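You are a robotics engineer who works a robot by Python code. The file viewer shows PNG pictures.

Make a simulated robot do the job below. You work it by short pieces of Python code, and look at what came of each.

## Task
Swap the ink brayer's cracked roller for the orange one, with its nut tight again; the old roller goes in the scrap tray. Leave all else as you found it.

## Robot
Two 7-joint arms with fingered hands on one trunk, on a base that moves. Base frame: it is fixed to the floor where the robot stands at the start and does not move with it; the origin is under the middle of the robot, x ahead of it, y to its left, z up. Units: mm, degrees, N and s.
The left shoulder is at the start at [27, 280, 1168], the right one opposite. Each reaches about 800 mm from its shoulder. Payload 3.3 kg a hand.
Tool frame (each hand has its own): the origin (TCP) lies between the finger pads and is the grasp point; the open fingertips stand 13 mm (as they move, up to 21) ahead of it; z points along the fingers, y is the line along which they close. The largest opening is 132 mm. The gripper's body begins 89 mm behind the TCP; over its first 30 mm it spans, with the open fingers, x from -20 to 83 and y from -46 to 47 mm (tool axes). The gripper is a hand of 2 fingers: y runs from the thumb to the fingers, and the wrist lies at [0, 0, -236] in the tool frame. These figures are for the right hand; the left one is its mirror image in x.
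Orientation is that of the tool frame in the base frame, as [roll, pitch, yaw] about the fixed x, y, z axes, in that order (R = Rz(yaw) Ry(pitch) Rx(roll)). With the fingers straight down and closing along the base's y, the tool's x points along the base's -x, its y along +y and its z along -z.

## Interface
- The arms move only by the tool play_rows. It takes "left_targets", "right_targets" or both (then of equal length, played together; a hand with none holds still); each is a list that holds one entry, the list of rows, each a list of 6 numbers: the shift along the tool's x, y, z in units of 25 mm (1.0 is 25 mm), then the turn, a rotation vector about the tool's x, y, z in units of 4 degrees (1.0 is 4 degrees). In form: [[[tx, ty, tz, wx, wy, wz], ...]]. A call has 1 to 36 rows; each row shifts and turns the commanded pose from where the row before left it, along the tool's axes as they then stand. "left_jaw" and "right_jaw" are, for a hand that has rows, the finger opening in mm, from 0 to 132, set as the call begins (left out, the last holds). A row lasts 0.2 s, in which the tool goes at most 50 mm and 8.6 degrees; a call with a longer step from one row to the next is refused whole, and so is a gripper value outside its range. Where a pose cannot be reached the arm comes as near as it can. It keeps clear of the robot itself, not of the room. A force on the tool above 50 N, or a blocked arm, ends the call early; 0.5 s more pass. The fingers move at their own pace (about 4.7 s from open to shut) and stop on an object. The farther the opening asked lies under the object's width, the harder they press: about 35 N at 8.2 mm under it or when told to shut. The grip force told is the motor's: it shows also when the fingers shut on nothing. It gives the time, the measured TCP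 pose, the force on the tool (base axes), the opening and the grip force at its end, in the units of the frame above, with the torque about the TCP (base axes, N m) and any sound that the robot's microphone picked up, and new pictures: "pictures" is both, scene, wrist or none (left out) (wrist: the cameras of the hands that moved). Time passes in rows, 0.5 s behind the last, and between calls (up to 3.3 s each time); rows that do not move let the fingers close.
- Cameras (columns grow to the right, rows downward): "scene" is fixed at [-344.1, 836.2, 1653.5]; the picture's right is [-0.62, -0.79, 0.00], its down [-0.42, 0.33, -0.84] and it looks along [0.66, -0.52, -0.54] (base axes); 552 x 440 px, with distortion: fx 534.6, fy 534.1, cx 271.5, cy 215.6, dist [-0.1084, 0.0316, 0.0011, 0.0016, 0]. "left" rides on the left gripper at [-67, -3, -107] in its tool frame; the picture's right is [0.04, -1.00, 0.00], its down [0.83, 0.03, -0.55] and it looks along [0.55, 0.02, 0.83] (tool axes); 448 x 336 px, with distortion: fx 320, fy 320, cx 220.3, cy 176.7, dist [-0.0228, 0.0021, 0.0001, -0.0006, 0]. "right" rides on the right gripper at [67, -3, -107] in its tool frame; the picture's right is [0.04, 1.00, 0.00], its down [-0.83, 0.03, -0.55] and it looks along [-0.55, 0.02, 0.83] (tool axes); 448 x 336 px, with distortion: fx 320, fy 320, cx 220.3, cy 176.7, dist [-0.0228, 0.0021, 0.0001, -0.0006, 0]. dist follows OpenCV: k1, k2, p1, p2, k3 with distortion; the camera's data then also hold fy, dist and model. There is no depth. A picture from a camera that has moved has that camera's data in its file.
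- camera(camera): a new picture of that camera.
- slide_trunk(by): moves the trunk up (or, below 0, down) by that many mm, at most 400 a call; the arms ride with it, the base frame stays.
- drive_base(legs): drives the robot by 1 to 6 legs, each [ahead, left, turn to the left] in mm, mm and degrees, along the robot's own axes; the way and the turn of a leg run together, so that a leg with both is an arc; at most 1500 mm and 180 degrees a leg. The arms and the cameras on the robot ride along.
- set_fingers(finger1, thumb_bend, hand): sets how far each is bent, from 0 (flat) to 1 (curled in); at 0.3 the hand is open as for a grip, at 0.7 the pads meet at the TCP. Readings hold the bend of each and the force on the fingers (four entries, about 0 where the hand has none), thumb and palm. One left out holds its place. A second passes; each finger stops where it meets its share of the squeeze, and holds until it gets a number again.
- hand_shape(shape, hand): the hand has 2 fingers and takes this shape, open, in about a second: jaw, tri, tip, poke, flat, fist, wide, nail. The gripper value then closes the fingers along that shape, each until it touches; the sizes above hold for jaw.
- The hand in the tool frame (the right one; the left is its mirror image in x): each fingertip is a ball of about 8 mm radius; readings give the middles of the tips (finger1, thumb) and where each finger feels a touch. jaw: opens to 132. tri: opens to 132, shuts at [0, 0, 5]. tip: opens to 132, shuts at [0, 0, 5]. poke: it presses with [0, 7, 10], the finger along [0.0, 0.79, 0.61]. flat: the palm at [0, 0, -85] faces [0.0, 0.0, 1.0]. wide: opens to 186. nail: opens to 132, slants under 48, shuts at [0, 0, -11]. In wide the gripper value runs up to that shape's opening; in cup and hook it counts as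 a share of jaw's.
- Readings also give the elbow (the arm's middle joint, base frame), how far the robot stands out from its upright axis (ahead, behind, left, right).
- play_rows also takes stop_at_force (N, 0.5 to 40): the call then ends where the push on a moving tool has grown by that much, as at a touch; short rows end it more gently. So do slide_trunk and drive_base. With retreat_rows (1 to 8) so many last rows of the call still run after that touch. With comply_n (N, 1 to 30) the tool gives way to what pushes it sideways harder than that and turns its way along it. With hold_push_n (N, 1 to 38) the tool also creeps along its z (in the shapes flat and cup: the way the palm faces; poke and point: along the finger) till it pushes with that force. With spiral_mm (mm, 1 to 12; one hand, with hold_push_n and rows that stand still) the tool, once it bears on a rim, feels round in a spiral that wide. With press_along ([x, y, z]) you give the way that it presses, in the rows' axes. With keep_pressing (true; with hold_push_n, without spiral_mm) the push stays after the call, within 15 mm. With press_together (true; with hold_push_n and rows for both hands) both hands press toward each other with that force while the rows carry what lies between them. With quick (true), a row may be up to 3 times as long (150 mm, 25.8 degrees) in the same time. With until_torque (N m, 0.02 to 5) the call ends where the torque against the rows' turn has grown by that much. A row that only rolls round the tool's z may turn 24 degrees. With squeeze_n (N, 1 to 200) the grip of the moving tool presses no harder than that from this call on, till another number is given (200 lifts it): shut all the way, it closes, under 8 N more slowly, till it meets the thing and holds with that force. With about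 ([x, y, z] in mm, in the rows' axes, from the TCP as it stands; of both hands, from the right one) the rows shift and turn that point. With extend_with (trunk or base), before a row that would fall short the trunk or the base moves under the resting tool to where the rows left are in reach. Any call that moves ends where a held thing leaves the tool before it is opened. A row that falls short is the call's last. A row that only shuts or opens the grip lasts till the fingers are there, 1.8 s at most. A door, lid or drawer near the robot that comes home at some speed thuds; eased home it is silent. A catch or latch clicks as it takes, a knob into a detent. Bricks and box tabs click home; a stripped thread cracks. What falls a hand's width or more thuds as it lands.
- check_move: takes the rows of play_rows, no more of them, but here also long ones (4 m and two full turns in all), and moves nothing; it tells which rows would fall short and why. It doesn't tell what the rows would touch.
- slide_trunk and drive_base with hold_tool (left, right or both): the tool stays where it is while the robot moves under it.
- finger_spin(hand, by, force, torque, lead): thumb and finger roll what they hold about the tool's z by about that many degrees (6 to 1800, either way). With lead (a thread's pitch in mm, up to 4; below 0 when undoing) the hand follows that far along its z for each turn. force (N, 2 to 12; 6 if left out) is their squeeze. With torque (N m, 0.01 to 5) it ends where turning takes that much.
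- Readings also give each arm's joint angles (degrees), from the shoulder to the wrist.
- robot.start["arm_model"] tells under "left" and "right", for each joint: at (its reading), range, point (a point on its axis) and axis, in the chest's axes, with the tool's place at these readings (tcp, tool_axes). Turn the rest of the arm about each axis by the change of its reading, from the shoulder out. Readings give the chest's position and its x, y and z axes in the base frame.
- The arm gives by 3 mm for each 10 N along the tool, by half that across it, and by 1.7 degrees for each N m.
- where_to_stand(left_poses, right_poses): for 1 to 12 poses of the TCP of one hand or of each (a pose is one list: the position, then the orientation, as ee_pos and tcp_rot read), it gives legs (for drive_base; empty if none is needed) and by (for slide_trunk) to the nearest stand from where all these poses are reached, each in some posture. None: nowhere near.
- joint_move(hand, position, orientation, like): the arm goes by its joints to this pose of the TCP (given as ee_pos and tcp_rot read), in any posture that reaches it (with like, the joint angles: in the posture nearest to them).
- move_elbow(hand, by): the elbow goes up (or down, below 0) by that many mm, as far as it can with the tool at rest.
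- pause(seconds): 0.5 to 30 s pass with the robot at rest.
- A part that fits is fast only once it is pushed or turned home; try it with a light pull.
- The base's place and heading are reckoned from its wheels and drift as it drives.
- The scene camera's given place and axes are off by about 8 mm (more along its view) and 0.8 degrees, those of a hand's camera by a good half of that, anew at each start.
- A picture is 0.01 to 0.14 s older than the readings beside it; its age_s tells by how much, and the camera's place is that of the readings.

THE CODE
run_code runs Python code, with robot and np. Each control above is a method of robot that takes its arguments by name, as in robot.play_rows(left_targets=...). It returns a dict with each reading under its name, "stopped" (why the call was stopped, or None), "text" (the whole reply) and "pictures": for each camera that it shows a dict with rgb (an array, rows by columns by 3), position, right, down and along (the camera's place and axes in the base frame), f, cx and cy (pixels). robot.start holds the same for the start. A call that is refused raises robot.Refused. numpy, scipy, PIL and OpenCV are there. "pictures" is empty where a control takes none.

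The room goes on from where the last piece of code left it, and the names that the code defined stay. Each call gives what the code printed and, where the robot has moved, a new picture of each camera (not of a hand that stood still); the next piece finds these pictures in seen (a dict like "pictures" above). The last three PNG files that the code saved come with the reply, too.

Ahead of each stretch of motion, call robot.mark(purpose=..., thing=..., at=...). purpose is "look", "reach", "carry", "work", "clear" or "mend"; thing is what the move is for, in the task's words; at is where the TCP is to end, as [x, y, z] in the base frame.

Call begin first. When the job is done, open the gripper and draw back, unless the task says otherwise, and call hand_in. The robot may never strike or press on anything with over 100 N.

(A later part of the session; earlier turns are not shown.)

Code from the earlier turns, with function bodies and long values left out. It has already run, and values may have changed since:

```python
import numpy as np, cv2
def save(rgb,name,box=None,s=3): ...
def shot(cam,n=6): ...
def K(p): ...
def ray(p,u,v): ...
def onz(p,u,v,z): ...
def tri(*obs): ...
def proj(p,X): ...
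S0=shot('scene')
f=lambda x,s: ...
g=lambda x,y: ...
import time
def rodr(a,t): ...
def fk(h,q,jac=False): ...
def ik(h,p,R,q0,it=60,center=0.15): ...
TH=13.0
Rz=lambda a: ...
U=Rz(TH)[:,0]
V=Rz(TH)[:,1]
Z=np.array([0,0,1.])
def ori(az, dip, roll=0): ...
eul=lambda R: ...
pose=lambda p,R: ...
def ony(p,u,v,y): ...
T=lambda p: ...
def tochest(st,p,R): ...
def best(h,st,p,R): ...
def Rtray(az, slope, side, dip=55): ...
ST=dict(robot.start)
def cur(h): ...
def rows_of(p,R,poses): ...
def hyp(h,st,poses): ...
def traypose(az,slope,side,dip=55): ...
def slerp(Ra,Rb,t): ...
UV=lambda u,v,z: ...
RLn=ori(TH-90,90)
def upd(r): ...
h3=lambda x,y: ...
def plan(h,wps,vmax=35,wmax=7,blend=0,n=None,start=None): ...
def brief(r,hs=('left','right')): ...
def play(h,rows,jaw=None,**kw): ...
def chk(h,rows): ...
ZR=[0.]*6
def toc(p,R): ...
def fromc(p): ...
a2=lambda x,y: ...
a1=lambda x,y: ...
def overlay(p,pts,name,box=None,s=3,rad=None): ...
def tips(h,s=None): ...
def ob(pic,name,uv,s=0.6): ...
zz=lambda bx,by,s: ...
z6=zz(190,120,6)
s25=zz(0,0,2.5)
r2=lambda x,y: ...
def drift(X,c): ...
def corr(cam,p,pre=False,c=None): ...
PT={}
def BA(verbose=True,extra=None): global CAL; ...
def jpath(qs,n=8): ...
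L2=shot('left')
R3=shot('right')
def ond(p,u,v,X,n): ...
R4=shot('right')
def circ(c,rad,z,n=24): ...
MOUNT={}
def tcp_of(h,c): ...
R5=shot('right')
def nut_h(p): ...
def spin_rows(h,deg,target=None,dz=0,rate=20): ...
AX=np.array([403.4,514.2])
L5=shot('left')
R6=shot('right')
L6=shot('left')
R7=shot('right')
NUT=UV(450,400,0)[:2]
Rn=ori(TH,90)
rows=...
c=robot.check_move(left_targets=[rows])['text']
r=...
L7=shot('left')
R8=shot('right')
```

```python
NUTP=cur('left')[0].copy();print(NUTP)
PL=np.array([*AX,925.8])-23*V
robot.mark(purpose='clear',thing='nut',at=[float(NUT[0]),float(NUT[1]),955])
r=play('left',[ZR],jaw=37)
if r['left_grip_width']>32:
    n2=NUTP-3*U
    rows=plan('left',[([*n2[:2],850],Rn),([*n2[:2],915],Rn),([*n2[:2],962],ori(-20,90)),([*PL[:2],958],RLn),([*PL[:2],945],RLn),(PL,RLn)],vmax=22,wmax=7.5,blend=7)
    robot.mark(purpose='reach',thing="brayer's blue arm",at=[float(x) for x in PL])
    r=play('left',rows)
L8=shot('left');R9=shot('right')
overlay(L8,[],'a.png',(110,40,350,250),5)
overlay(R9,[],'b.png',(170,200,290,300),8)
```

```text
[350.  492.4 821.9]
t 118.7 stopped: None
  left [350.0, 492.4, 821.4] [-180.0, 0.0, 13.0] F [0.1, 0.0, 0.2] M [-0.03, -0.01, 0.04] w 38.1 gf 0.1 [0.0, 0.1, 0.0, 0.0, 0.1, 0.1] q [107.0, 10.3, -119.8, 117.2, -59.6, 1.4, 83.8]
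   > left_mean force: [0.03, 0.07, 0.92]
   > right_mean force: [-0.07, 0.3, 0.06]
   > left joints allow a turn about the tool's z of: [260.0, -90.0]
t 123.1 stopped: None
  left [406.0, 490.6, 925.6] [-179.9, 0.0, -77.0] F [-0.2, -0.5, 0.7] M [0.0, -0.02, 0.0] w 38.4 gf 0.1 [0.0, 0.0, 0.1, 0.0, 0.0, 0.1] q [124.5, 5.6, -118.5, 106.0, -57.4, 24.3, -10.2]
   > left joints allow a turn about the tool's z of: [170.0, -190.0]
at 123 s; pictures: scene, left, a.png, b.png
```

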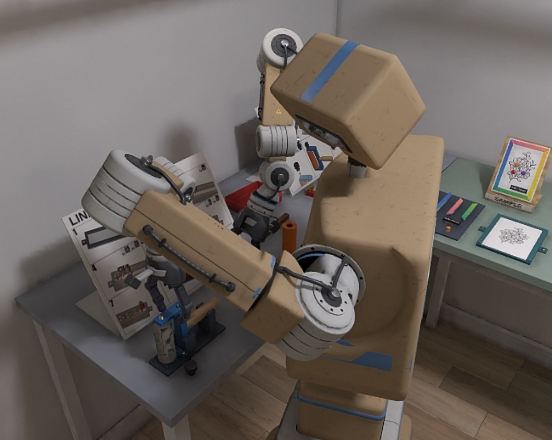

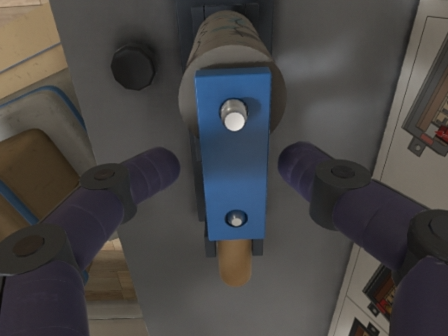

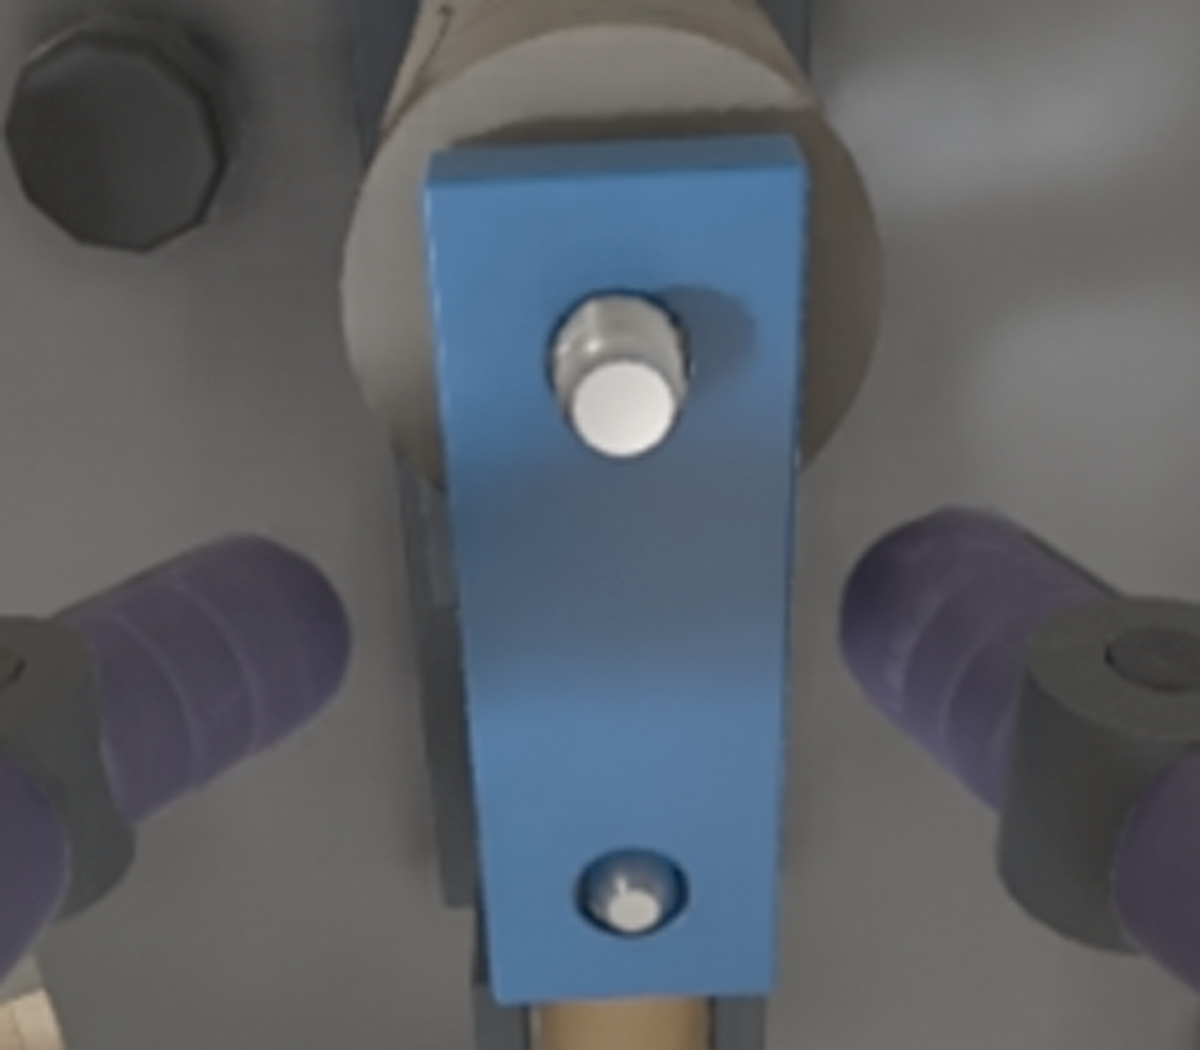

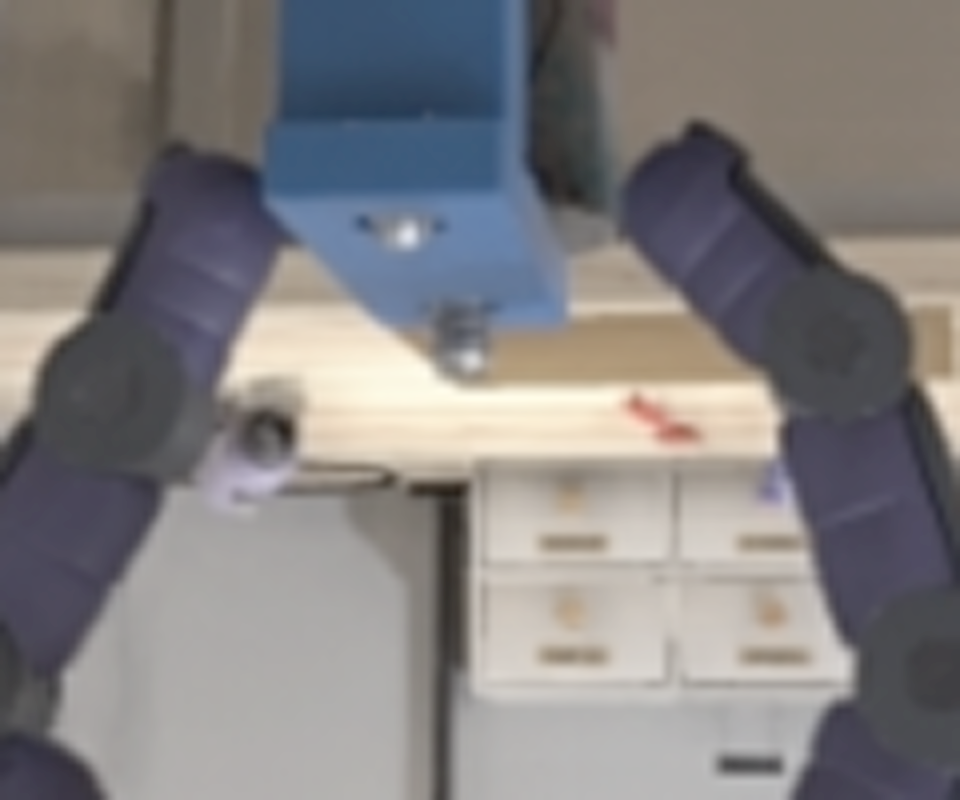

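```python
p,R=cur('left')
rows=rows_of(p,R,[(p+2.2*U+1.8*Z+0.4*V,R)])+[ZR]*4
r=play('left',rows,jaw=0,squeeze_n=16)
L9=shot('left');R10=shot('right');PLP=cur('left');print(ST['left_fingertips'])
overlay(L9,[],'a.png',(110,40,350,250),5)
overlay(R10,[],'b.png',(170,200,290,300),8)
```

```text
t 124.5 stopped: None
  left [408.9, 489.6, 925.9] [-179.8, 0.0, -76.9] F [0.4, -0.7, 0.4] M [0.01, -0.01, -0.01] w 19.7 gf 16.5 [14.7, 0.0, 0.0, 0.1, 14.6, 0.1] q [124.6, 5.4, -118.6, 105.3, -57.5, 24.7, -10.6]
   > left_mean force: [0.18, -0.05, 0.29]
   > left_touch: [[-0.1, 11.8, 5.4], [0.4, -11.9, 3.7]]
   > right_mean force: [-0.05, -0.03, 0.07]
   > left joints allow a turn about the tool's z of: [170.0, -190.0]
[[0.1, 16.5, 5.6], [-0.4, -17.1, 4.0]]
at 125 s; pictures: scene, left, a.png, b.png
```

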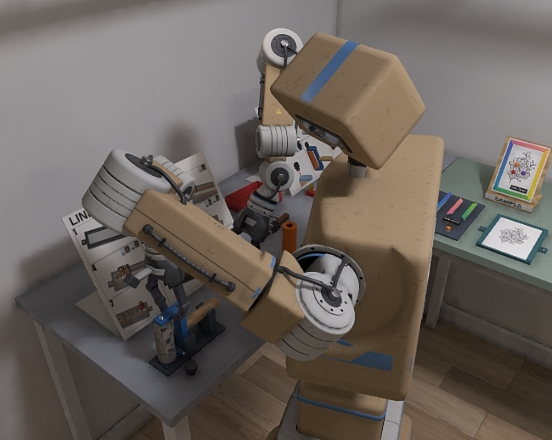

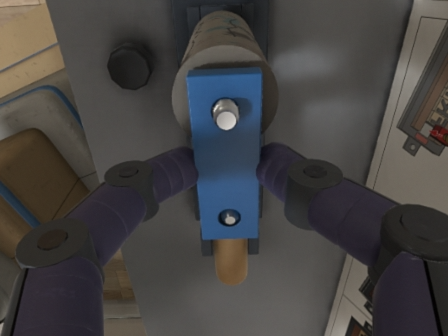

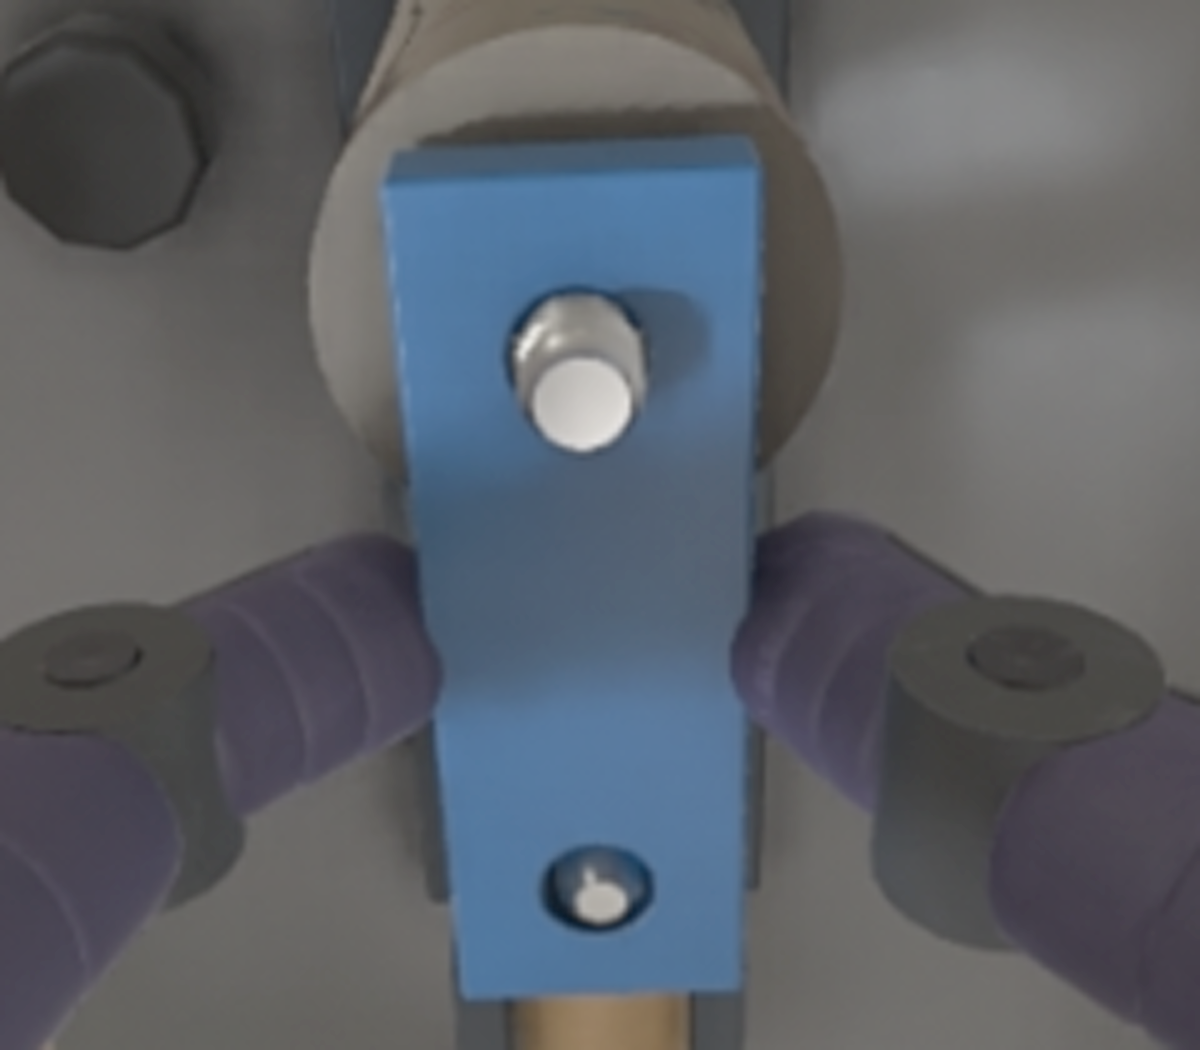

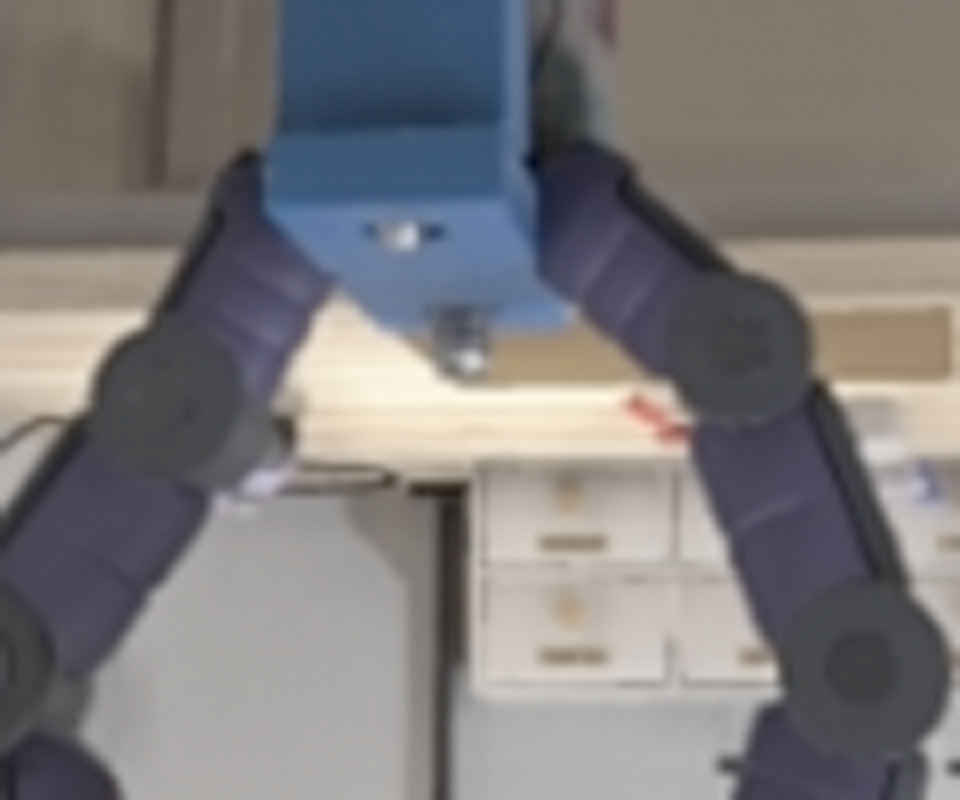

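```python
robot.mark(purpose='carry',thing="brayer's blue arm",at=[408.9,489.6,951])
r=play('left',[[0,0,-d/25,0,0,0] for d in (2,3,4,4,4,4,4)],stop_at_force=8)
L10=shot('left');R11=shot('right');PLU=cur('left')
overlay(L10,[],'a.png',(110,40,350,250),5)
overlay(R11,[],'b.png',(170,200,290,300),8)
def camat(h,p,R):
    s=-1 if h=='left' else 1;M=R@MOUNT[h][1];c=dict(L2);c.update(position=np.array(p)+R@[67*s,-3,-107],right=M[:,0],down=M[:,1],along=M[:,2]);return corr(h,c)
for p,az,dip in [(UV(430,560,1000),-10,60),(UV(450,570,1010),-25,65),(UV(450,570,1020),-25,75),(UV(430,570,1010),-77,65),(UV(470,570,1030),-30,90)]:
    R=ori(az,dip);c=camat('left',p,R);q,e,m,pts=ik('left',*toc(p,R),ST['left_joint angles'])
    print(proj(c,[[*AX,z] for z in (815,933,985,1035)]).round().tolist(),round(e),q.round(),proj(corr('scene',S0),[fromc(x) for x in pts[[1,3,4,5]]]+[p]).round().tolist())
    print(robot.check_move(left_targets=[plan('left',[(p,R)])])['text'][:90])
```

```text
t 126.4 stopped: None
  left [409.7, 491.5, 952.8] [-179.8, 0.0, -76.9] F [0.5, -0.1, -0.5] M [-0.02, 0.03, 0.0] w 19.6 gf 16.4 [15.1, 0.0, 0.0, 0.1, 15.1, 0.0] q [127.8, 6.3, -116.9, 104.9, -59.1, 28.5, -11.5]
   > left_touch: [[0.1, 12.2, 5.0], [0.0, -12.4, 3.6]]
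   > left joints allow a turn about the tool's z of: [170.0, -190.0]
[[119.0, 73.0], [102.0, 177.0], [93.0, 237.0], [82.0, 306.0]] 0 [ 134.   76. -109.  140.  -68.   12.   27.] [[310.0, 315.0], [151.0, 441.0], [133.0, 281.0], [120.0, 301.0], [121.0, 353.0]]
every row is in reach
left fingertips at the last pose, as now bent (base frame): [[292.0,
[[143.0, 95.0], [128.0, 189.0], [120.0, 245.0], [111.0, 310.0]] 0 [ 136.   67. -115.  124.  -68.   23.    6.] [[310.0, 315.0], [128.0, 396.0], [90.0, 258.0], [78.0, 284.0], [108.0, 346.0]]
every row is in reach
left fingertips at the last pose, as now bent (base frame): [[304.0,
[[148.0, 127.0], [130.0, 212.0], [119.0, 265.0], [105.0, 331.0]] 0 [ 142.   54. -122.  119.  -69.   28.    9.] [[310.0, 315.0], [116.0, 326.0], [93.0, 219.0], [77.0, 251.0], [106.0, 342.0]]
every row is in reach
left fingertips at the last pose, as now bent (base frame): [[304.0,
[[295.0, 99.0], [313.0, 191.0], [323.0, 245.0], [335.0, 308.0]] 0 [ 137.   53. -128.  103.  -70.   47.  -58.] [[310.0, 315.0], [106.0, 329.0], [41.0, 242.0], [28.0, 280.0], [115.0, 352.0]]
every row is in reach
left fingertips at the last pose, as now bent (base frame): [[274.0,
[[151.0, 174.0], [127.0, 247.0], [111.0, 299.0], [89.0, 368.0]] 0 [ 143.   31. -130.  105.  -70.   38.    2.] [[310.0, 315.0], [118.0, 223.0], [93.0, 175.0], [69.0, 211.0], [98.0, 332.0]]
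every row is in reach
left fingertips at the last pose, as now bent (base frame): [[321.0,
at 126 s; pictures: scene, left, a.png, b.png
```

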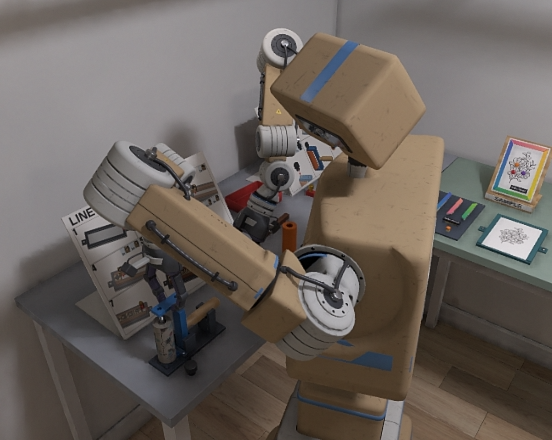

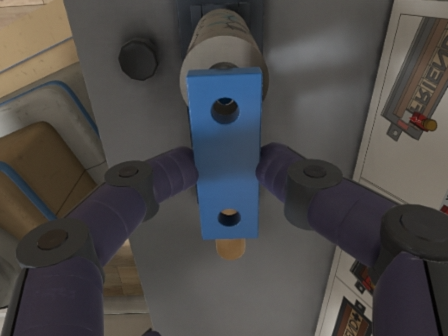

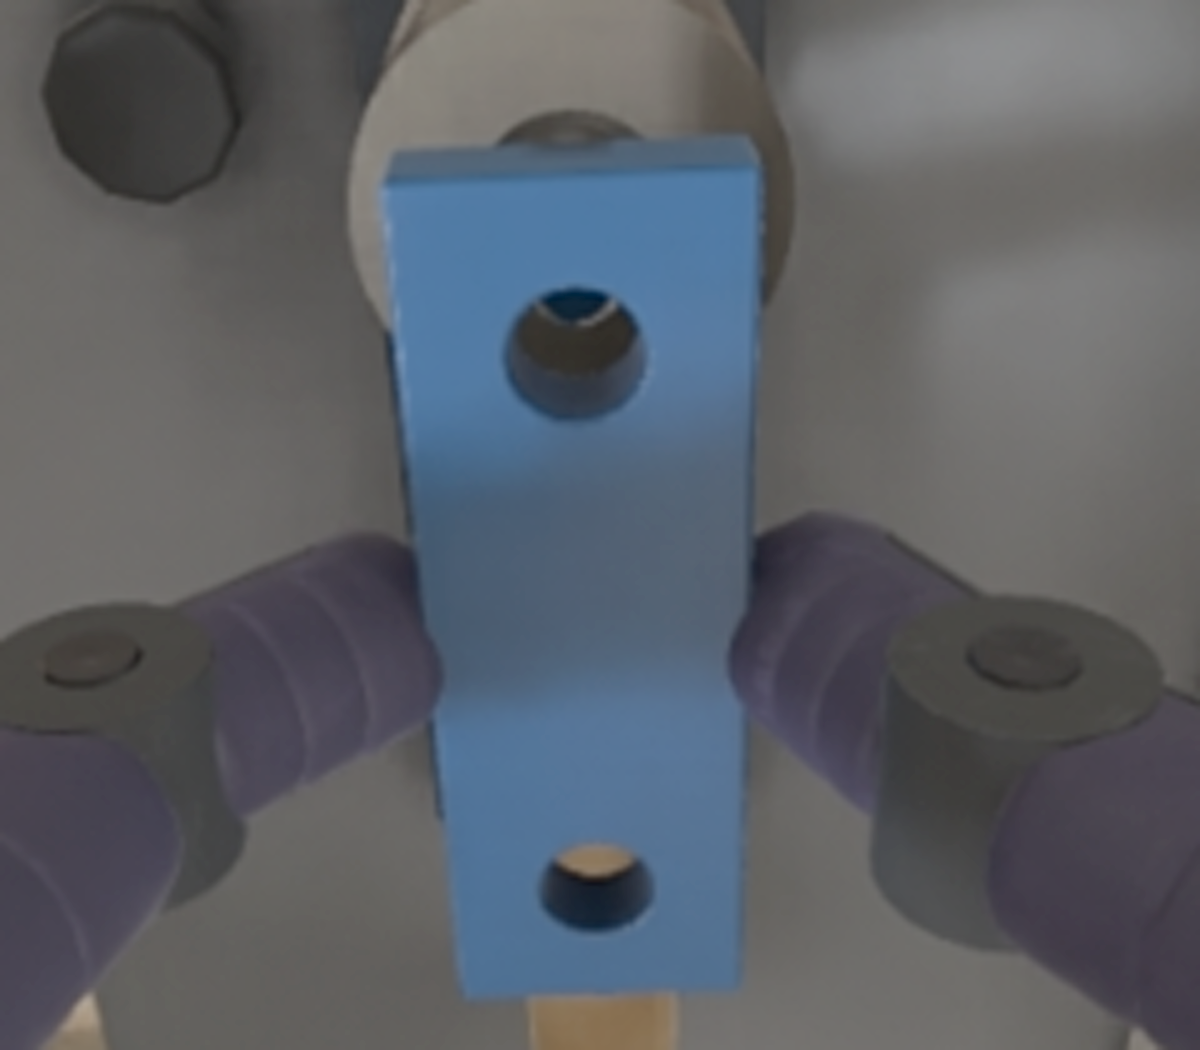

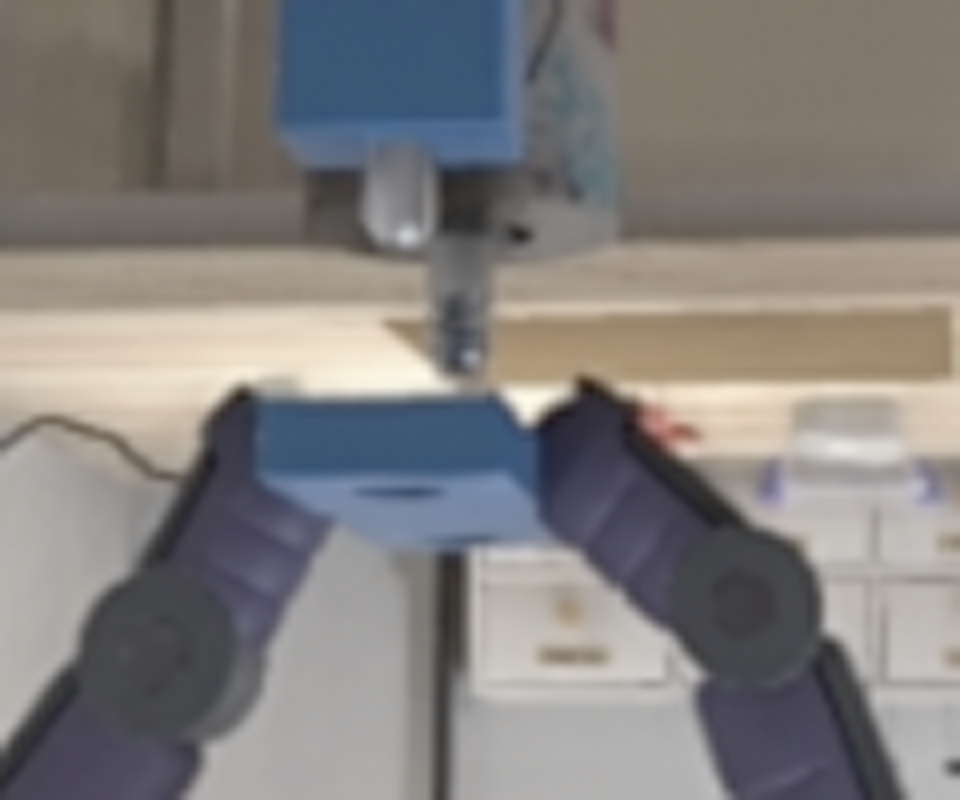

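```python
PARK=(UV(405,505,1005),ori(-30,90))
TR=np.mean([PT['t%d'%i] for i in (1,2,3,4)],0)[:2];OR=PT['or'][:2].copy();print(TR,OR,proj(camat('left',*PARK),[[*AX,z] for z in (815,933,985,1035)]).round())
def gp(pt_,R): return (np.array(pt_,float)-5*R[:,2],R)
def chk2(seq):
    lr=rows_of(*cur('left'),[PARK]*(len(seq)+1));rr=[ZR]+rows_of(*cur('right'),seq)
    return robot.check_move(left_targets=[lr],right_targets=[rr])['text'].split('\n')[0][:140]
def traypose(az,slope,side,dip=55,z=835):
    d=ori(az,slope)[:,2]
    return gp(np.array([*TR,z])-np.array([d[0],d[1],0])*33,Rtray(az,slope,side,dip))
t=time.time()
for aza,dip in [(97,55),(90,55),(97,50)]:
  for az,side in [(-75,0),(-65,10),(-55,10)]:
    Ra=ori(aza,dip,180);pt,Rt=traypose(az,8,side,dip)
    seq=[gp([*AX,899],Ra),gp([*AX,1030],Ra),([570,170,1010],slerp(Ra,Rt,.6)),(pt+[-20,0,80],Rt),(pt,Rt),(pt+[-20,0,100],Rt)]
    print(aza,dip,az,side,chk2(seq),T(pt),T(pt-236*Rt[:,2]),(pt-236*Rt[:,2])[2].round())
print(time.time()-t)
```

```text
[802.55397533 -15.48578798] [531.018089    71.37884562] [[229. 186.]
 [233. 270.]
 [235. 330.]
 [238. 415.]]
97 55 -75 0 right hand would fall short: row 5, 6, 7 (row 5: joint 3, 5 at its end (1 is at the shoulder); short by 68.0 mm and 8.0 degrees; the last po [ 777. -159.] [771.  13.] 999.0
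97 55 -65 10 right hand would fall short: row 5, 7 (row 5: joint 3, 5 at its end (1 is at the shoulder); short by 11.0 mm and 2.0 degrees; the last pose  [ 770. -160.] [712.   4.] 997.0
97 55 -55 10 right hand would fall short: row 7 (row 7: joint 3, 5 at its end (1 is at the shoulder); short by 13.0 mm and 1.0 degrees; the last pose is  [ 764. -162.] [678. -11.] 997.0
90 55 -75 0 right hand would fall short: row 5, 6, 7 (row 5: joint 3, 5 at its end (1 is at the shoulder); short by 68.0 mm and 9.0 degrees; the last po [ 777. -159.] [771.  13.] 999.0
90 55 -65 10 right hand would fall short: row 5, 7 (row 5: joint 3, 5 at its end (1 is at the shoulder); short by 11.0 mm and 2.0 degrees; the last pose  [ 770. -160.] [712.   4.] 997.0
90 55 -55 10 right hand would fall short: row 7 (row 7: joint 3, 5 at its end (1 is at the shoulder); short by 13.0 mm and 1.0 degrees; the last pose is  [ 764. -162.] [678. -11.] 997.0
97 50 -75 0 right hand would fall short: row 5, 7 (row 5: joint 3, 5 at its end (1 is at the shoulder); short by 40.0 mm and 5.0 degrees; the last pose  [ 777. -160.] [772.  -2.] 1014.0
97 50 -65 10 every row is in reach [ 770. -160.] [712. -11.] 1012.0
97 50 -55 10 every row is in reach [ 764. -162.] [681. -26.] 1012.0
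4.6687562465667725
at 126 s; pictures: scene
```

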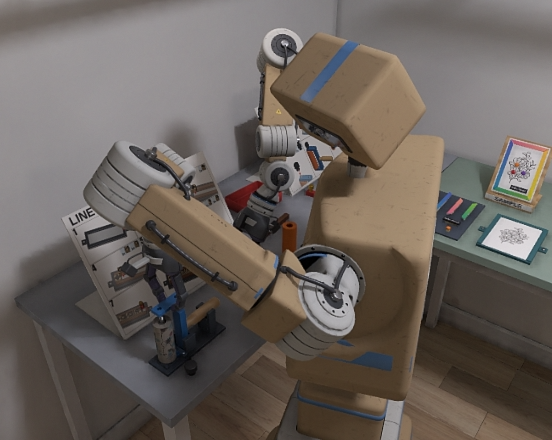

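```python
cS=corr('scene',S0)
b1=PT['sh1'];b2=PT['sh2'];e=(b1-b2);e[2]=0;e/=np.linalg.norm(e)
tp1=ond(cS,*s25(155,545),b1,e);tp2=ond(cS,*z6(74,186),b2,e);print(T(tp1),tp1[2],T(tp2),tp2[2])
up=(tp1-b1+tp2-b2)/2;Ls=np.linalg.norm(up);up/=Ls;Ws=np.linalg.norm(b1-b2);print(up@U,up[2],Ls)
def dsheet(X):
    d=X-b2;return np.linalg.norm(d-e*np.clip(d@e,0,Ws)-up*np.clip(d@up,0,Ls))
SHE=e.copy()
def dsheet(X):
    d=X-b2;return np.linalg.norm(d-SHE*np.clip(d@SHE,0,Ws)-up*np.clip(d@up,0,Ls))
def clear(p,R):
    return [round(dsheet(p+R@np.array(o))-r_) for o,r_ in [((0,0,-236),60),((0,0,-170),45),((0,0,-115),50),((75,0,-115),35),((0,0,0),40)]]
for az,side in [(-65,20),(-60,20),(-55,10),(-55,20),(-50,15),(-45,10)]:
    Ra=ori(97,50,180);pt,Rt=traypose(az,8,side,50)
    back=pt-50*Rt[:,2]+[-15,-25,35]
    seq=[gp([*AX,899],Ra),gp([*AX,1030],Ra),([540,130,1020],slerp(Ra,Rt,.55)),(back,Rt),(pt,Rt),(back,Rt)]
    print(az,side,chk2(seq),clear(pt,Rt),clear(back,Rt))
pt,Rt=traypose(-55,8,15,50);back=pt-50*Rt[:,2]+[-15,-25,35]
seq=[gp([*AX,899],Ra),gp([*AX,1030],Ra),([540,130,1020],slerp(Ra,Rt,.55)),(back,Rt),(pt,Rt),(back,Rt)]
for dip in (60,70,80,90):
  for azo in (100,130,160,190):
    Ro=ori(azo,dip,180);Ri=ori(100,dip,180)
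    print(dip,azo,chk2(seq+[gp([*OR,950],Ro),gp([*OR,883],Ro),gp([*OR,950],Ro),gp([*AX,1030],Ri),gp([*AX,899],Ri)]),clear(*gp([*OR,883],Ro)))
```

```text
[776. 431.] 1066.5551589297347 [774.  12.] 1065.539482833482
0.4984421777534228 0.86689181175824 299.03517515664566
-65 20 right hand would fall short: row 4 (row 4: joint 1, 4 at its end (1 is at the shoulder); short by 23.0 mm and 2.0 degrees; another posture o [-9, 24, 59, 126, 167] [52, 44, 48, 127, 130]
-60 20 right hand would fall short: row 4, 5 (row 4: joint 1, 4 at its end (1 is at the shoulder); short by 42.0 mm and 5.0 degrees; another postur [7, 31, 62, 131, 167] [69, 59, 57, 136, 131]
-55 10 every row is in reach [3, 32, 63, 129, 166] [63, 56, 57, 129, 132]
-55 20 right hand would fall short: row 4, 5 (row 4: joint 1, 4 at its end (1 is at the shoulder); short by 56.0 mm and 6.0 degrees; another postur [23, 40, 65, 136, 166] [86, 74, 68, 145, 133]
-50 15 right hand would fall short: row 4, 5 (row 4: joint 1, 4 at its end (1 is at the shoulder); short by 44.0 mm and 5.0 degrees; another postur [29, 45, 68, 138, 166] [92, 80, 73, 145, 135]
-45 10 right hand would fall short: row 4, 5 (row 4: joint 1, 4 at its end (1 is at the shoulder); short by 31.0 mm and 4.0 degrees; another postur [34, 50, 71, 137, 166] [97, 86, 78, 143, 137]
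60 100 right hand would fall short: row 4, 8, 9, 10, 11, 12 (row 4: joint 1, 4 at its end (1 is at the shoulder); short by 31.0 mm and 3.0 degrees; [229, 200, 159, 207, 94]
60 130 right hand would fall short: row 4 (row 4: joint 1, 4 at its end (1 is at the shoulder); short by 31.0 mm and 3.0 degrees; another posture o [181, 164, 134, 165, 93]
60 160 right hand would fall short: row 4 (row 4: joint 1, 4 at its end (1 is at the shoulder); short by 31.0 mm and 3.0 degrees; another posture o [122, 122, 105, 108, 92]
60 190 right hand would fall short: row 4 (row 4: joint 1, 4 at its end (1 is at the shoulder); short by 31.0 mm and 3.0 degrees; another posture o [73, 87, 82, 45, 91]
70 100 right hand would fall short: row 4, 8, 9, 10, 11, 12 (row 4: joint 1, 4 at its end (1 is at the shoulder); short by 31.0 mm and 3.0 degrees; [212, 188, 151, 203, 94]
70 130 right hand would fall short: row 4, 11, 12 (row 4: joint 1, 4 at its end (1 is at the shoulder); short by 31.0 mm and 3.0 degrees; the last  [177, 163, 133, 163, 93]
70 160 right hand would fall short: row 4, 11, 12 (row 4: joint 1, 4 at its end (1 is at the shoulder); short by 31.0 mm and 3.0 degrees; the last  [138, 135, 114, 110, 92]
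70 190 right hand would fall short: row 4, 11, 12 (row 4: joint 1, 4 at its end (1 is at the shoulder); short by 31.0 mm and 3.0 degrees; the last  [109, 113, 100, 57, 91]
80 100 right hand would fall short: row 4, 8, 9, 10, 11, 12 (row 4: joint 1, 4 at its end (1 is at the shoulder); short by 31.0 mm and 3.0 degrees; [196, 177, 143, 197, 93]
80 130 right hand would fall short: row 4, 8, 9, 10, 11, 12 (row 4: joint 1, 4 at its end (1 is at the shoulder); short by 31.0 mm and 3.0 degrees; [178, 163, 134, 161, 93]
80 160 right hand would fall short: row 4, 11, 12 (row 4: joint 1, 4 at its end (1 is at the shoulder); short by 31.0 mm and 3.0 degrees; no clear  [159, 150, 124, 115, 92]
80 190 right hand would fall short: row 4, 11, 12 (row 4: joint 1, 4 at its end (1 is at the shoulder); short by 31.0 mm and 3.0 degrees; no clear  [146, 140, 118, 73, 92]
90 100 right hand would fall short: row 4, 8, 9, 10, 11, 12 (row 4: joint 1, 4 at its end (1 is at the shoulder); short by 31.0 mm and 3.0 degrees; [182, 166, 135, 190, 93]
90 130 right hand would fall short: row 4, 8, 9, 10, 11, 12 (row 4: joint 1, 4 at its end (1 is at the shoulder); short by 31.0 mm and 3.0 degrees; [182, 166, 135, 159, 93]
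90 160 right hand would fall short: row 4, 8, 9, 10, 11, 12 (row 4: joint 1, 4 at its end (1 is at the shoulder); short by 31.0 mm and 3.0 degrees; [182, 166, 135, 123, 93]
90 190 right hand would fall short: row 4, 8, 9, 10, 11, 12 (row 4: joint 1, 4 at its end (1 is at the shoulder); short by 31.0 mm and 3.0 degrees; [182, 166, 135, 93, 93]
at 126 s; pictures: scene
```

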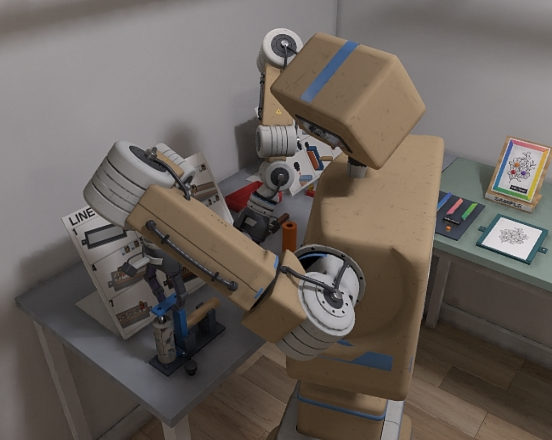

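```python
t=time.time()
for dip in (55,):
 Ra=ori(97,dip,180)
 for az,side in [(60,0),(75,0),(75,-15),(90,-15),(95,0),(-35,0),(-35,-15)]:
    pt,Rt=traypose(az,8,side,dip);back=pt+[-10,0,80]
    for mp in [UV(600,20,1010),UV(600,-100,1000)]:
        seq=[gp([*AX,899],Ra),gp([*AX,1030],Ra),(mp,slerp(Ra,Rt,.5)),(back,Rt),(pt,Rt),(back,Rt)]
        Ro=ori(135,60,180);Ri=ori(100,60,180)
        print(az,side,chk2(seq+[gp([*OR,950],Ro),gp([*OR,883],Ro),gp([*OR,950],Ro),gp([*AX,1030],Ri),gp([*AX,899],Ri)])[:110],min(clear(pt,Rt)))
    res=[ik('right',*toc(pt,Rt),s,60) for s in ([110,40,-130,80,-30,60,0],[60,40,-50,80,-60,-30,0],[40,20,0,80,0,-60,-90])]
    print('     ',[(round(x[1]),x[0].round().astype(int).tolist()) for x in res])
print(time.time()-t)
```

```text
60 0 right hand would fall short: row 4, 5, 11, 12 (row 4: joint 3, 4 at its end (1 is at the shoulder); short by 9 216
60 0 right hand would fall short: row 4, 5, 11, 12 (row 4: joint 3, 4 at its end (1 is at the shoulder); short by 2 216
      [(85, [21, 97, -62, 90, -2, 26, -172]), (0, [-28, 70, 29, 84, -53, 16, 136]), (28, [45, 11, 81, 90, 9, -115, -20])]
75 0 right hand would fall short: row 4, 5, 11, 12 (row 4: joint 3, 4 at its end (1 is at the shoulder); short by 1 223
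75 0 right hand would fall short: row 4, 5, 11, 12 (row 4: joint 3, 4 at its end (1 is at the shoulder); short by 2 223
      [(179, [124, 83, -147, 66, -9, 57, -172]), (0, [23, 81, -35, 63, -51, 41, 123]), (39, [46, 21, 77, 71, 10, -115, -29])]
75 -15 right hand would fall short: row 4, 5, 6, 11, 12 (row 4: joint 3, 4 at its end (1 is at the shoulder); short b 219
75 -15 right hand would fall short: row 4, 5, 6, 11, 12 (row 4: joint 4 at its end (1 is at the shoulder); short by 2 219
      [(0, [54, 93, -88, 83, -10, 33, 136]), (0, [-25, 75, 20, 78, -47, 26, 114]), (28, [47, 15, 83, 83, 7, -115, -42])]
90 -15 right hand would fall short: row 8, 9, 10, 11, 12 (row 8: joint 5, 7 at its end (1 is at the shoulder); short  229
90 -15 right hand would fall short: row 8, 9, 10, 11, 12 (row 8: joint 5, 7 at its end (1 is at the shoulder); short  229
      [(0, [64, 81, -88, 57, -38, 53, 108]), (0, [56, 79, -74, 52, -49, 51, 99]), (30, [48, 25, 77, 62, 9, -115, -51])]
95 0 right hand would fall short: row 4, 5, 6, 7, 11, 12 (row 4: joint 3, 4 at its end (1 is at the shoulder); shor 231
95 0 right hand would fall short: row 4, 5, 6, 7, 11, 12 (row 4: joint 3, 4 at its end (1 is at the shoulder); shor 231
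      [(0, [79, 63, -126, 28, -20, 82, 130]), (0, [79, 63, -126, 28, -21, 82, 130]), (0, [61, 44, 56, 16, 32, -108, -61])]
-35 0 every row is in reach 37
-35 0 every row is in reach 37
      [(0, [104, 32, -142, 107, -82, -31, -31]), (0, [104, 32, -142, 107, -82, -31, -31]), (0, [14, 28, 0, 111, -49, -110, -159])]
-35 -15 right hand would fall short: row 5, 7 (row 5: joint 3, 5 at its end (1 is at the shoulder); short by 9.0 mm an 3
-35 -15 right hand would fall short: row 5, 7 (row 5: joint 3, 5 at its end (1 is at the shoulder); short by 9.0 mm an 3
      [(0, [103, 25, -143, 96, -83, -20, -46]), (0, [103, 25, -143, 96, -83, -20, -46]), (18, [21, 26, -5, 103, -49, -115, -169])]
22.94819450378418
at 126 s; pictures: scene
```

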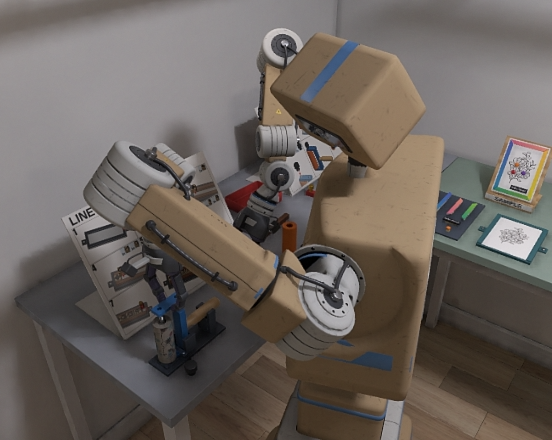

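```python
t=time.time()
TR0=TR.copy();TR=TR0-10*V[:2]
for dip in (50,55):
 Ra=ori(97,dip,180)
 for az,side in [(-52,15),(-48,10),(-48,20),(-44,10)]:
    pt,Rt=traypose(az,8,side,dip);back=pt+[-15,0,70]
    for mp in [UV(600,20,1010)]:
        seq=[gp([*AX,899],Ra),gp([*AX,1030],Ra),(mp,slerp(Ra,Rt,.5)),(back,Rt),(pt,Rt),(back,Rt)]
        Ro=ori(135,60,180);Ri=ori(100,60,180)
        print(dip,az,side,chk2(seq+[gp([*OR,950],Ro),gp([*OR,883],Ro),gp([*OR,950],Ro),gp([*AX,1030],Ri),gp([*AX,899],Ri)])[:110],clear(pt,Rt))
print(time.time()-t)
```

```text
50 -52 15 every row is in reach [29, 51, 76, 146, 175]
50 -48 10 every row is in reach [31, 54, 78, 145, 175]
50 -48 20 every row is in reach [52, 65, 83, 155, 175]
50 -44 10 every row is in reach [44, 62, 82, 148, 175]
55 -52 15 every row is in reach [16, 40, 69, 134, 175]
55 -48 10 every row is in reach [20, 43, 71, 134, 175]
55 -48 20 right hand would fall short: row 5, 7 (row 5: joint 3, 5 at its end (1 is at the shoulder); short by 16.0 mm a [38, 53, 75, 143, 175]
55 -44 10 every row is in reach [33, 51, 75, 137, 175]
4.389456033706665
at 126 s; pictures: scene
```

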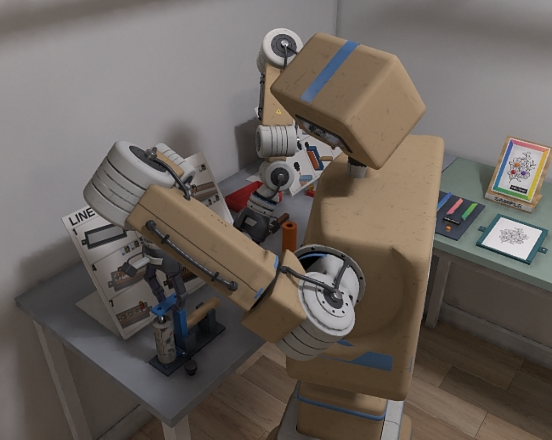

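```python
Ra=ori(99,50,180);G=gp([*AX,899],Ra)
lr=plan('left',[PARK],vmax=28,wmax=7)
rr=[ZR]*2+plan('right',[(G[0]-35*V+[0,0,15],Ra),G],vmax=25,blend=10)
n=max(len(lr),len(rr));lr+=[ZR]*(n-len(lr));rr+=[ZR]*(n-len(rr))
c=robot.check_move(left_targets=[lr],right_targets=[rr])['text'];print(n,c)
if c.startswith('every'):
    robot.mark(purpose='reach',thing='cracked roller',at=[float(x) for x in G[0]])
    r=upd(robot.play_rows(left_targets=[lr],right_targets=[rr],right_jaw=54));brief(r);print(G[0],r['right_fingertips'])
L11=shot('left');R12=shot('right');ST12=dict(ST)
overlay(corr('left',L11),circ(AX,19,916.5)+tips('right')+[[*AX,934]],'a.png',(130,220,340,336),6)
overlay(corr('right',R12),circ(AX,19,916.5)+tips('right')+[[*AX,934]],'b.png',(60,100,380,300),4)
```

```text
12 every row is in reach
left fingertips at the last pose, as now bent (base frame): [[272.0, 568.0, 999.0], [289.0, 598.0, 1000.0]]
right fingertips at the last pose, as now bent (base frame): [[362.0, 507.0, 898.0], [447.0, 521.0, 898.0]]
t 129.8 stopped: None
  left [281.6, 583.3, 1004.3] [-180.0, 0.0, -29.9] F [0.0, -0.6, 0.1] M [0.0, 0.0, 0.01] w 19.6 gf 15.7 [15.0, 0.0, 0.1, 0.0, 14.9, 0.0] q [141.7, 36.4, -116.8, 130.5, -68.3, 32.5, 28.3]
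  right [403.7, 510.0, 902.8] [179.9, 40.0, -81.1] F [-0.1, 0.2, 1.0] M [0.0, -0.04, 0.01] w 53.4 gf 0.1 [0.1, 0.0, 0.1, 0.0, 0.0, 0.1] q [115.2, -8.1, -123.9, 104.4, -20.4, -14.5, 43.9]
   > left_touch: [[-0.2, 12.2, 5.4], [0.1, -12.5, 3.0]]
   > left joints allow a turn about the tool's z of: [200.0, -140.0]
   > right joints allow a turn about the tool's z of: [160.0, -60.0]
[403.90277068 511.02563086 902.83022222] [[-0.2, 35.0, 4.5], [0.3, -36.3, 5.2]]
at 130 s; pictures: scene, right, left, a.png, b.png
```

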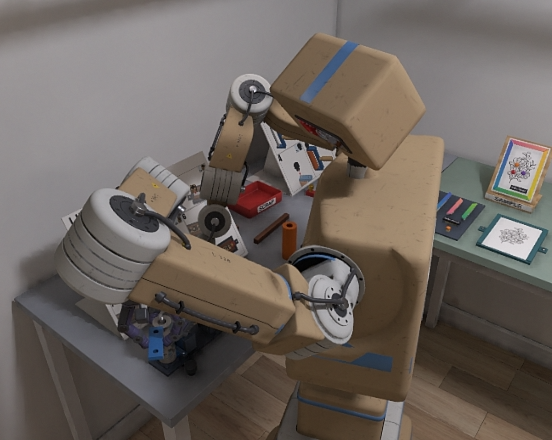

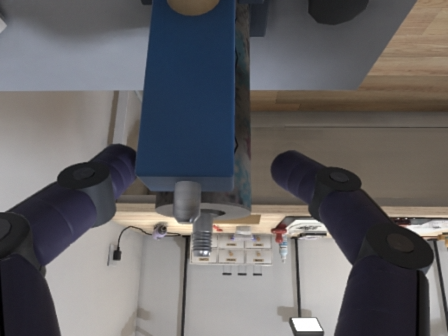

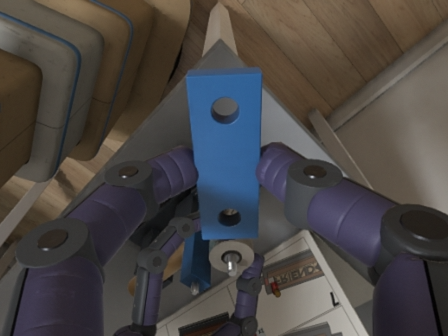

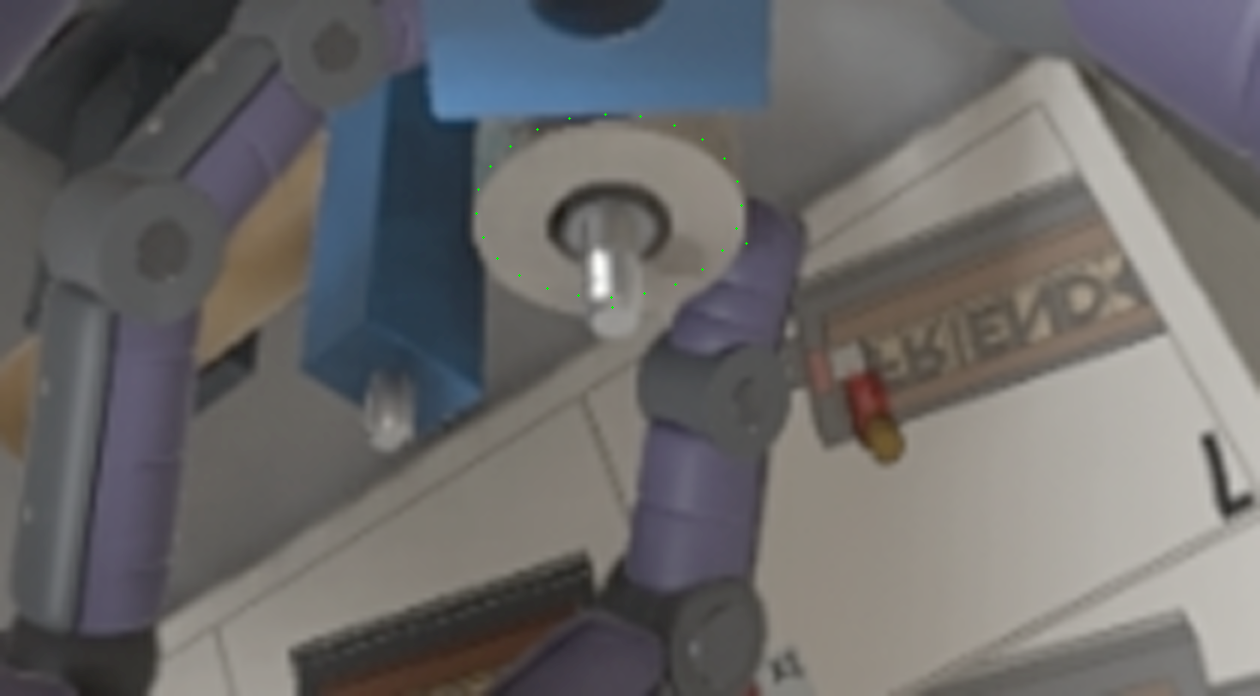

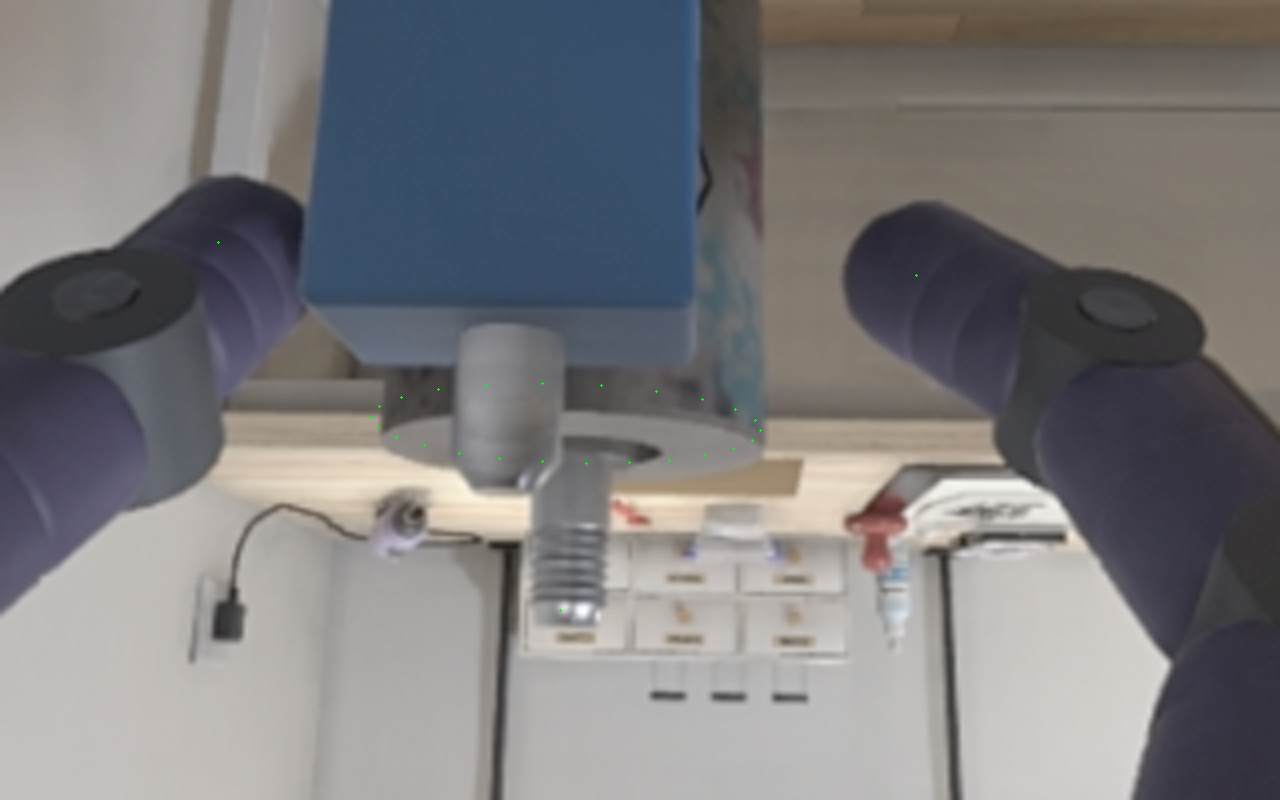

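```python
r=play('right',[ZR]*3,jaw=0,squeeze_n=25);GP=cur('right')
if 30<r['right_grip_width']<42:
    robot.mark(purpose='carry',thing='cracked roller',at=[float(GP[0][0]),float(GP[0][1]),1031])
    r=play('right',plan('right',[(GP[0]+[0,0,128],GP[1])],vmax=10),stop_at_force=10)
L12=shot('left');R13=shot('right');GU=cur('right')
overlay(corr('left',L12),circ(AX,19,946.5)+[[*AX,935.5]],'a.png',(130,220,340,336),6)
overlay(corr('right',R13),circ(AX,19,946.5)+circ(AX,19,1046.5),'b.png')
```

```text
t 131.6 stopped: None
  right [403.9, 510.0, 902.5] [179.9, 39.8, -81.1] F [-0.4, 0.4, 0.3] M [0.0, 0.01, 0.01] w 31.7 gf 24.8 [22.8, 0.0, 0.1, 0.0, 23.2, 0.1] q [115.2, -8.1, -123.9, 104.4, -20.4, -14.5, 43.9]
   > left_mean force: [-0.14, 0.0, -0.18]
   > left_touch: [[-0.2, 10.8, 4.5], [-0.2, -13.1, 4.7]]
   > right_mean force: [0.1, 0.06, 0.08]
   > right_touch: [[-0.3, 18.5, 3.8], [-0.4, -17.3, 5.1]]
   > right joints allow a turn about the tool's z of: [160.0, -60.0]
t 137.2 stopped: None
  right [403.4, 511.1, 1029.4] [179.9, 39.8, -81.2] F [-0.5, 0.7, -0.6] M [0.01, -0.01, 0.0] w 31.7 gf 24.7 [23.1, 0.0, 0.0, 0.0, 23.1, 0.0] q [131.4, -1.8, -111.7, 105.8, -28.8, 1.8, 51.6]
   > left_touch: [[0.4, 12.0, 5.0], [0.2, -11.8, 4.3]]
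   > right_touch: [[0.0, 19.2, 3.8], [-1.4, -18.0, 4.9]]
   > right joints allow a turn about the tool's z of: [130.0, -200.0]
at 137 s; pictures: scene, right, a.png, b.png
```

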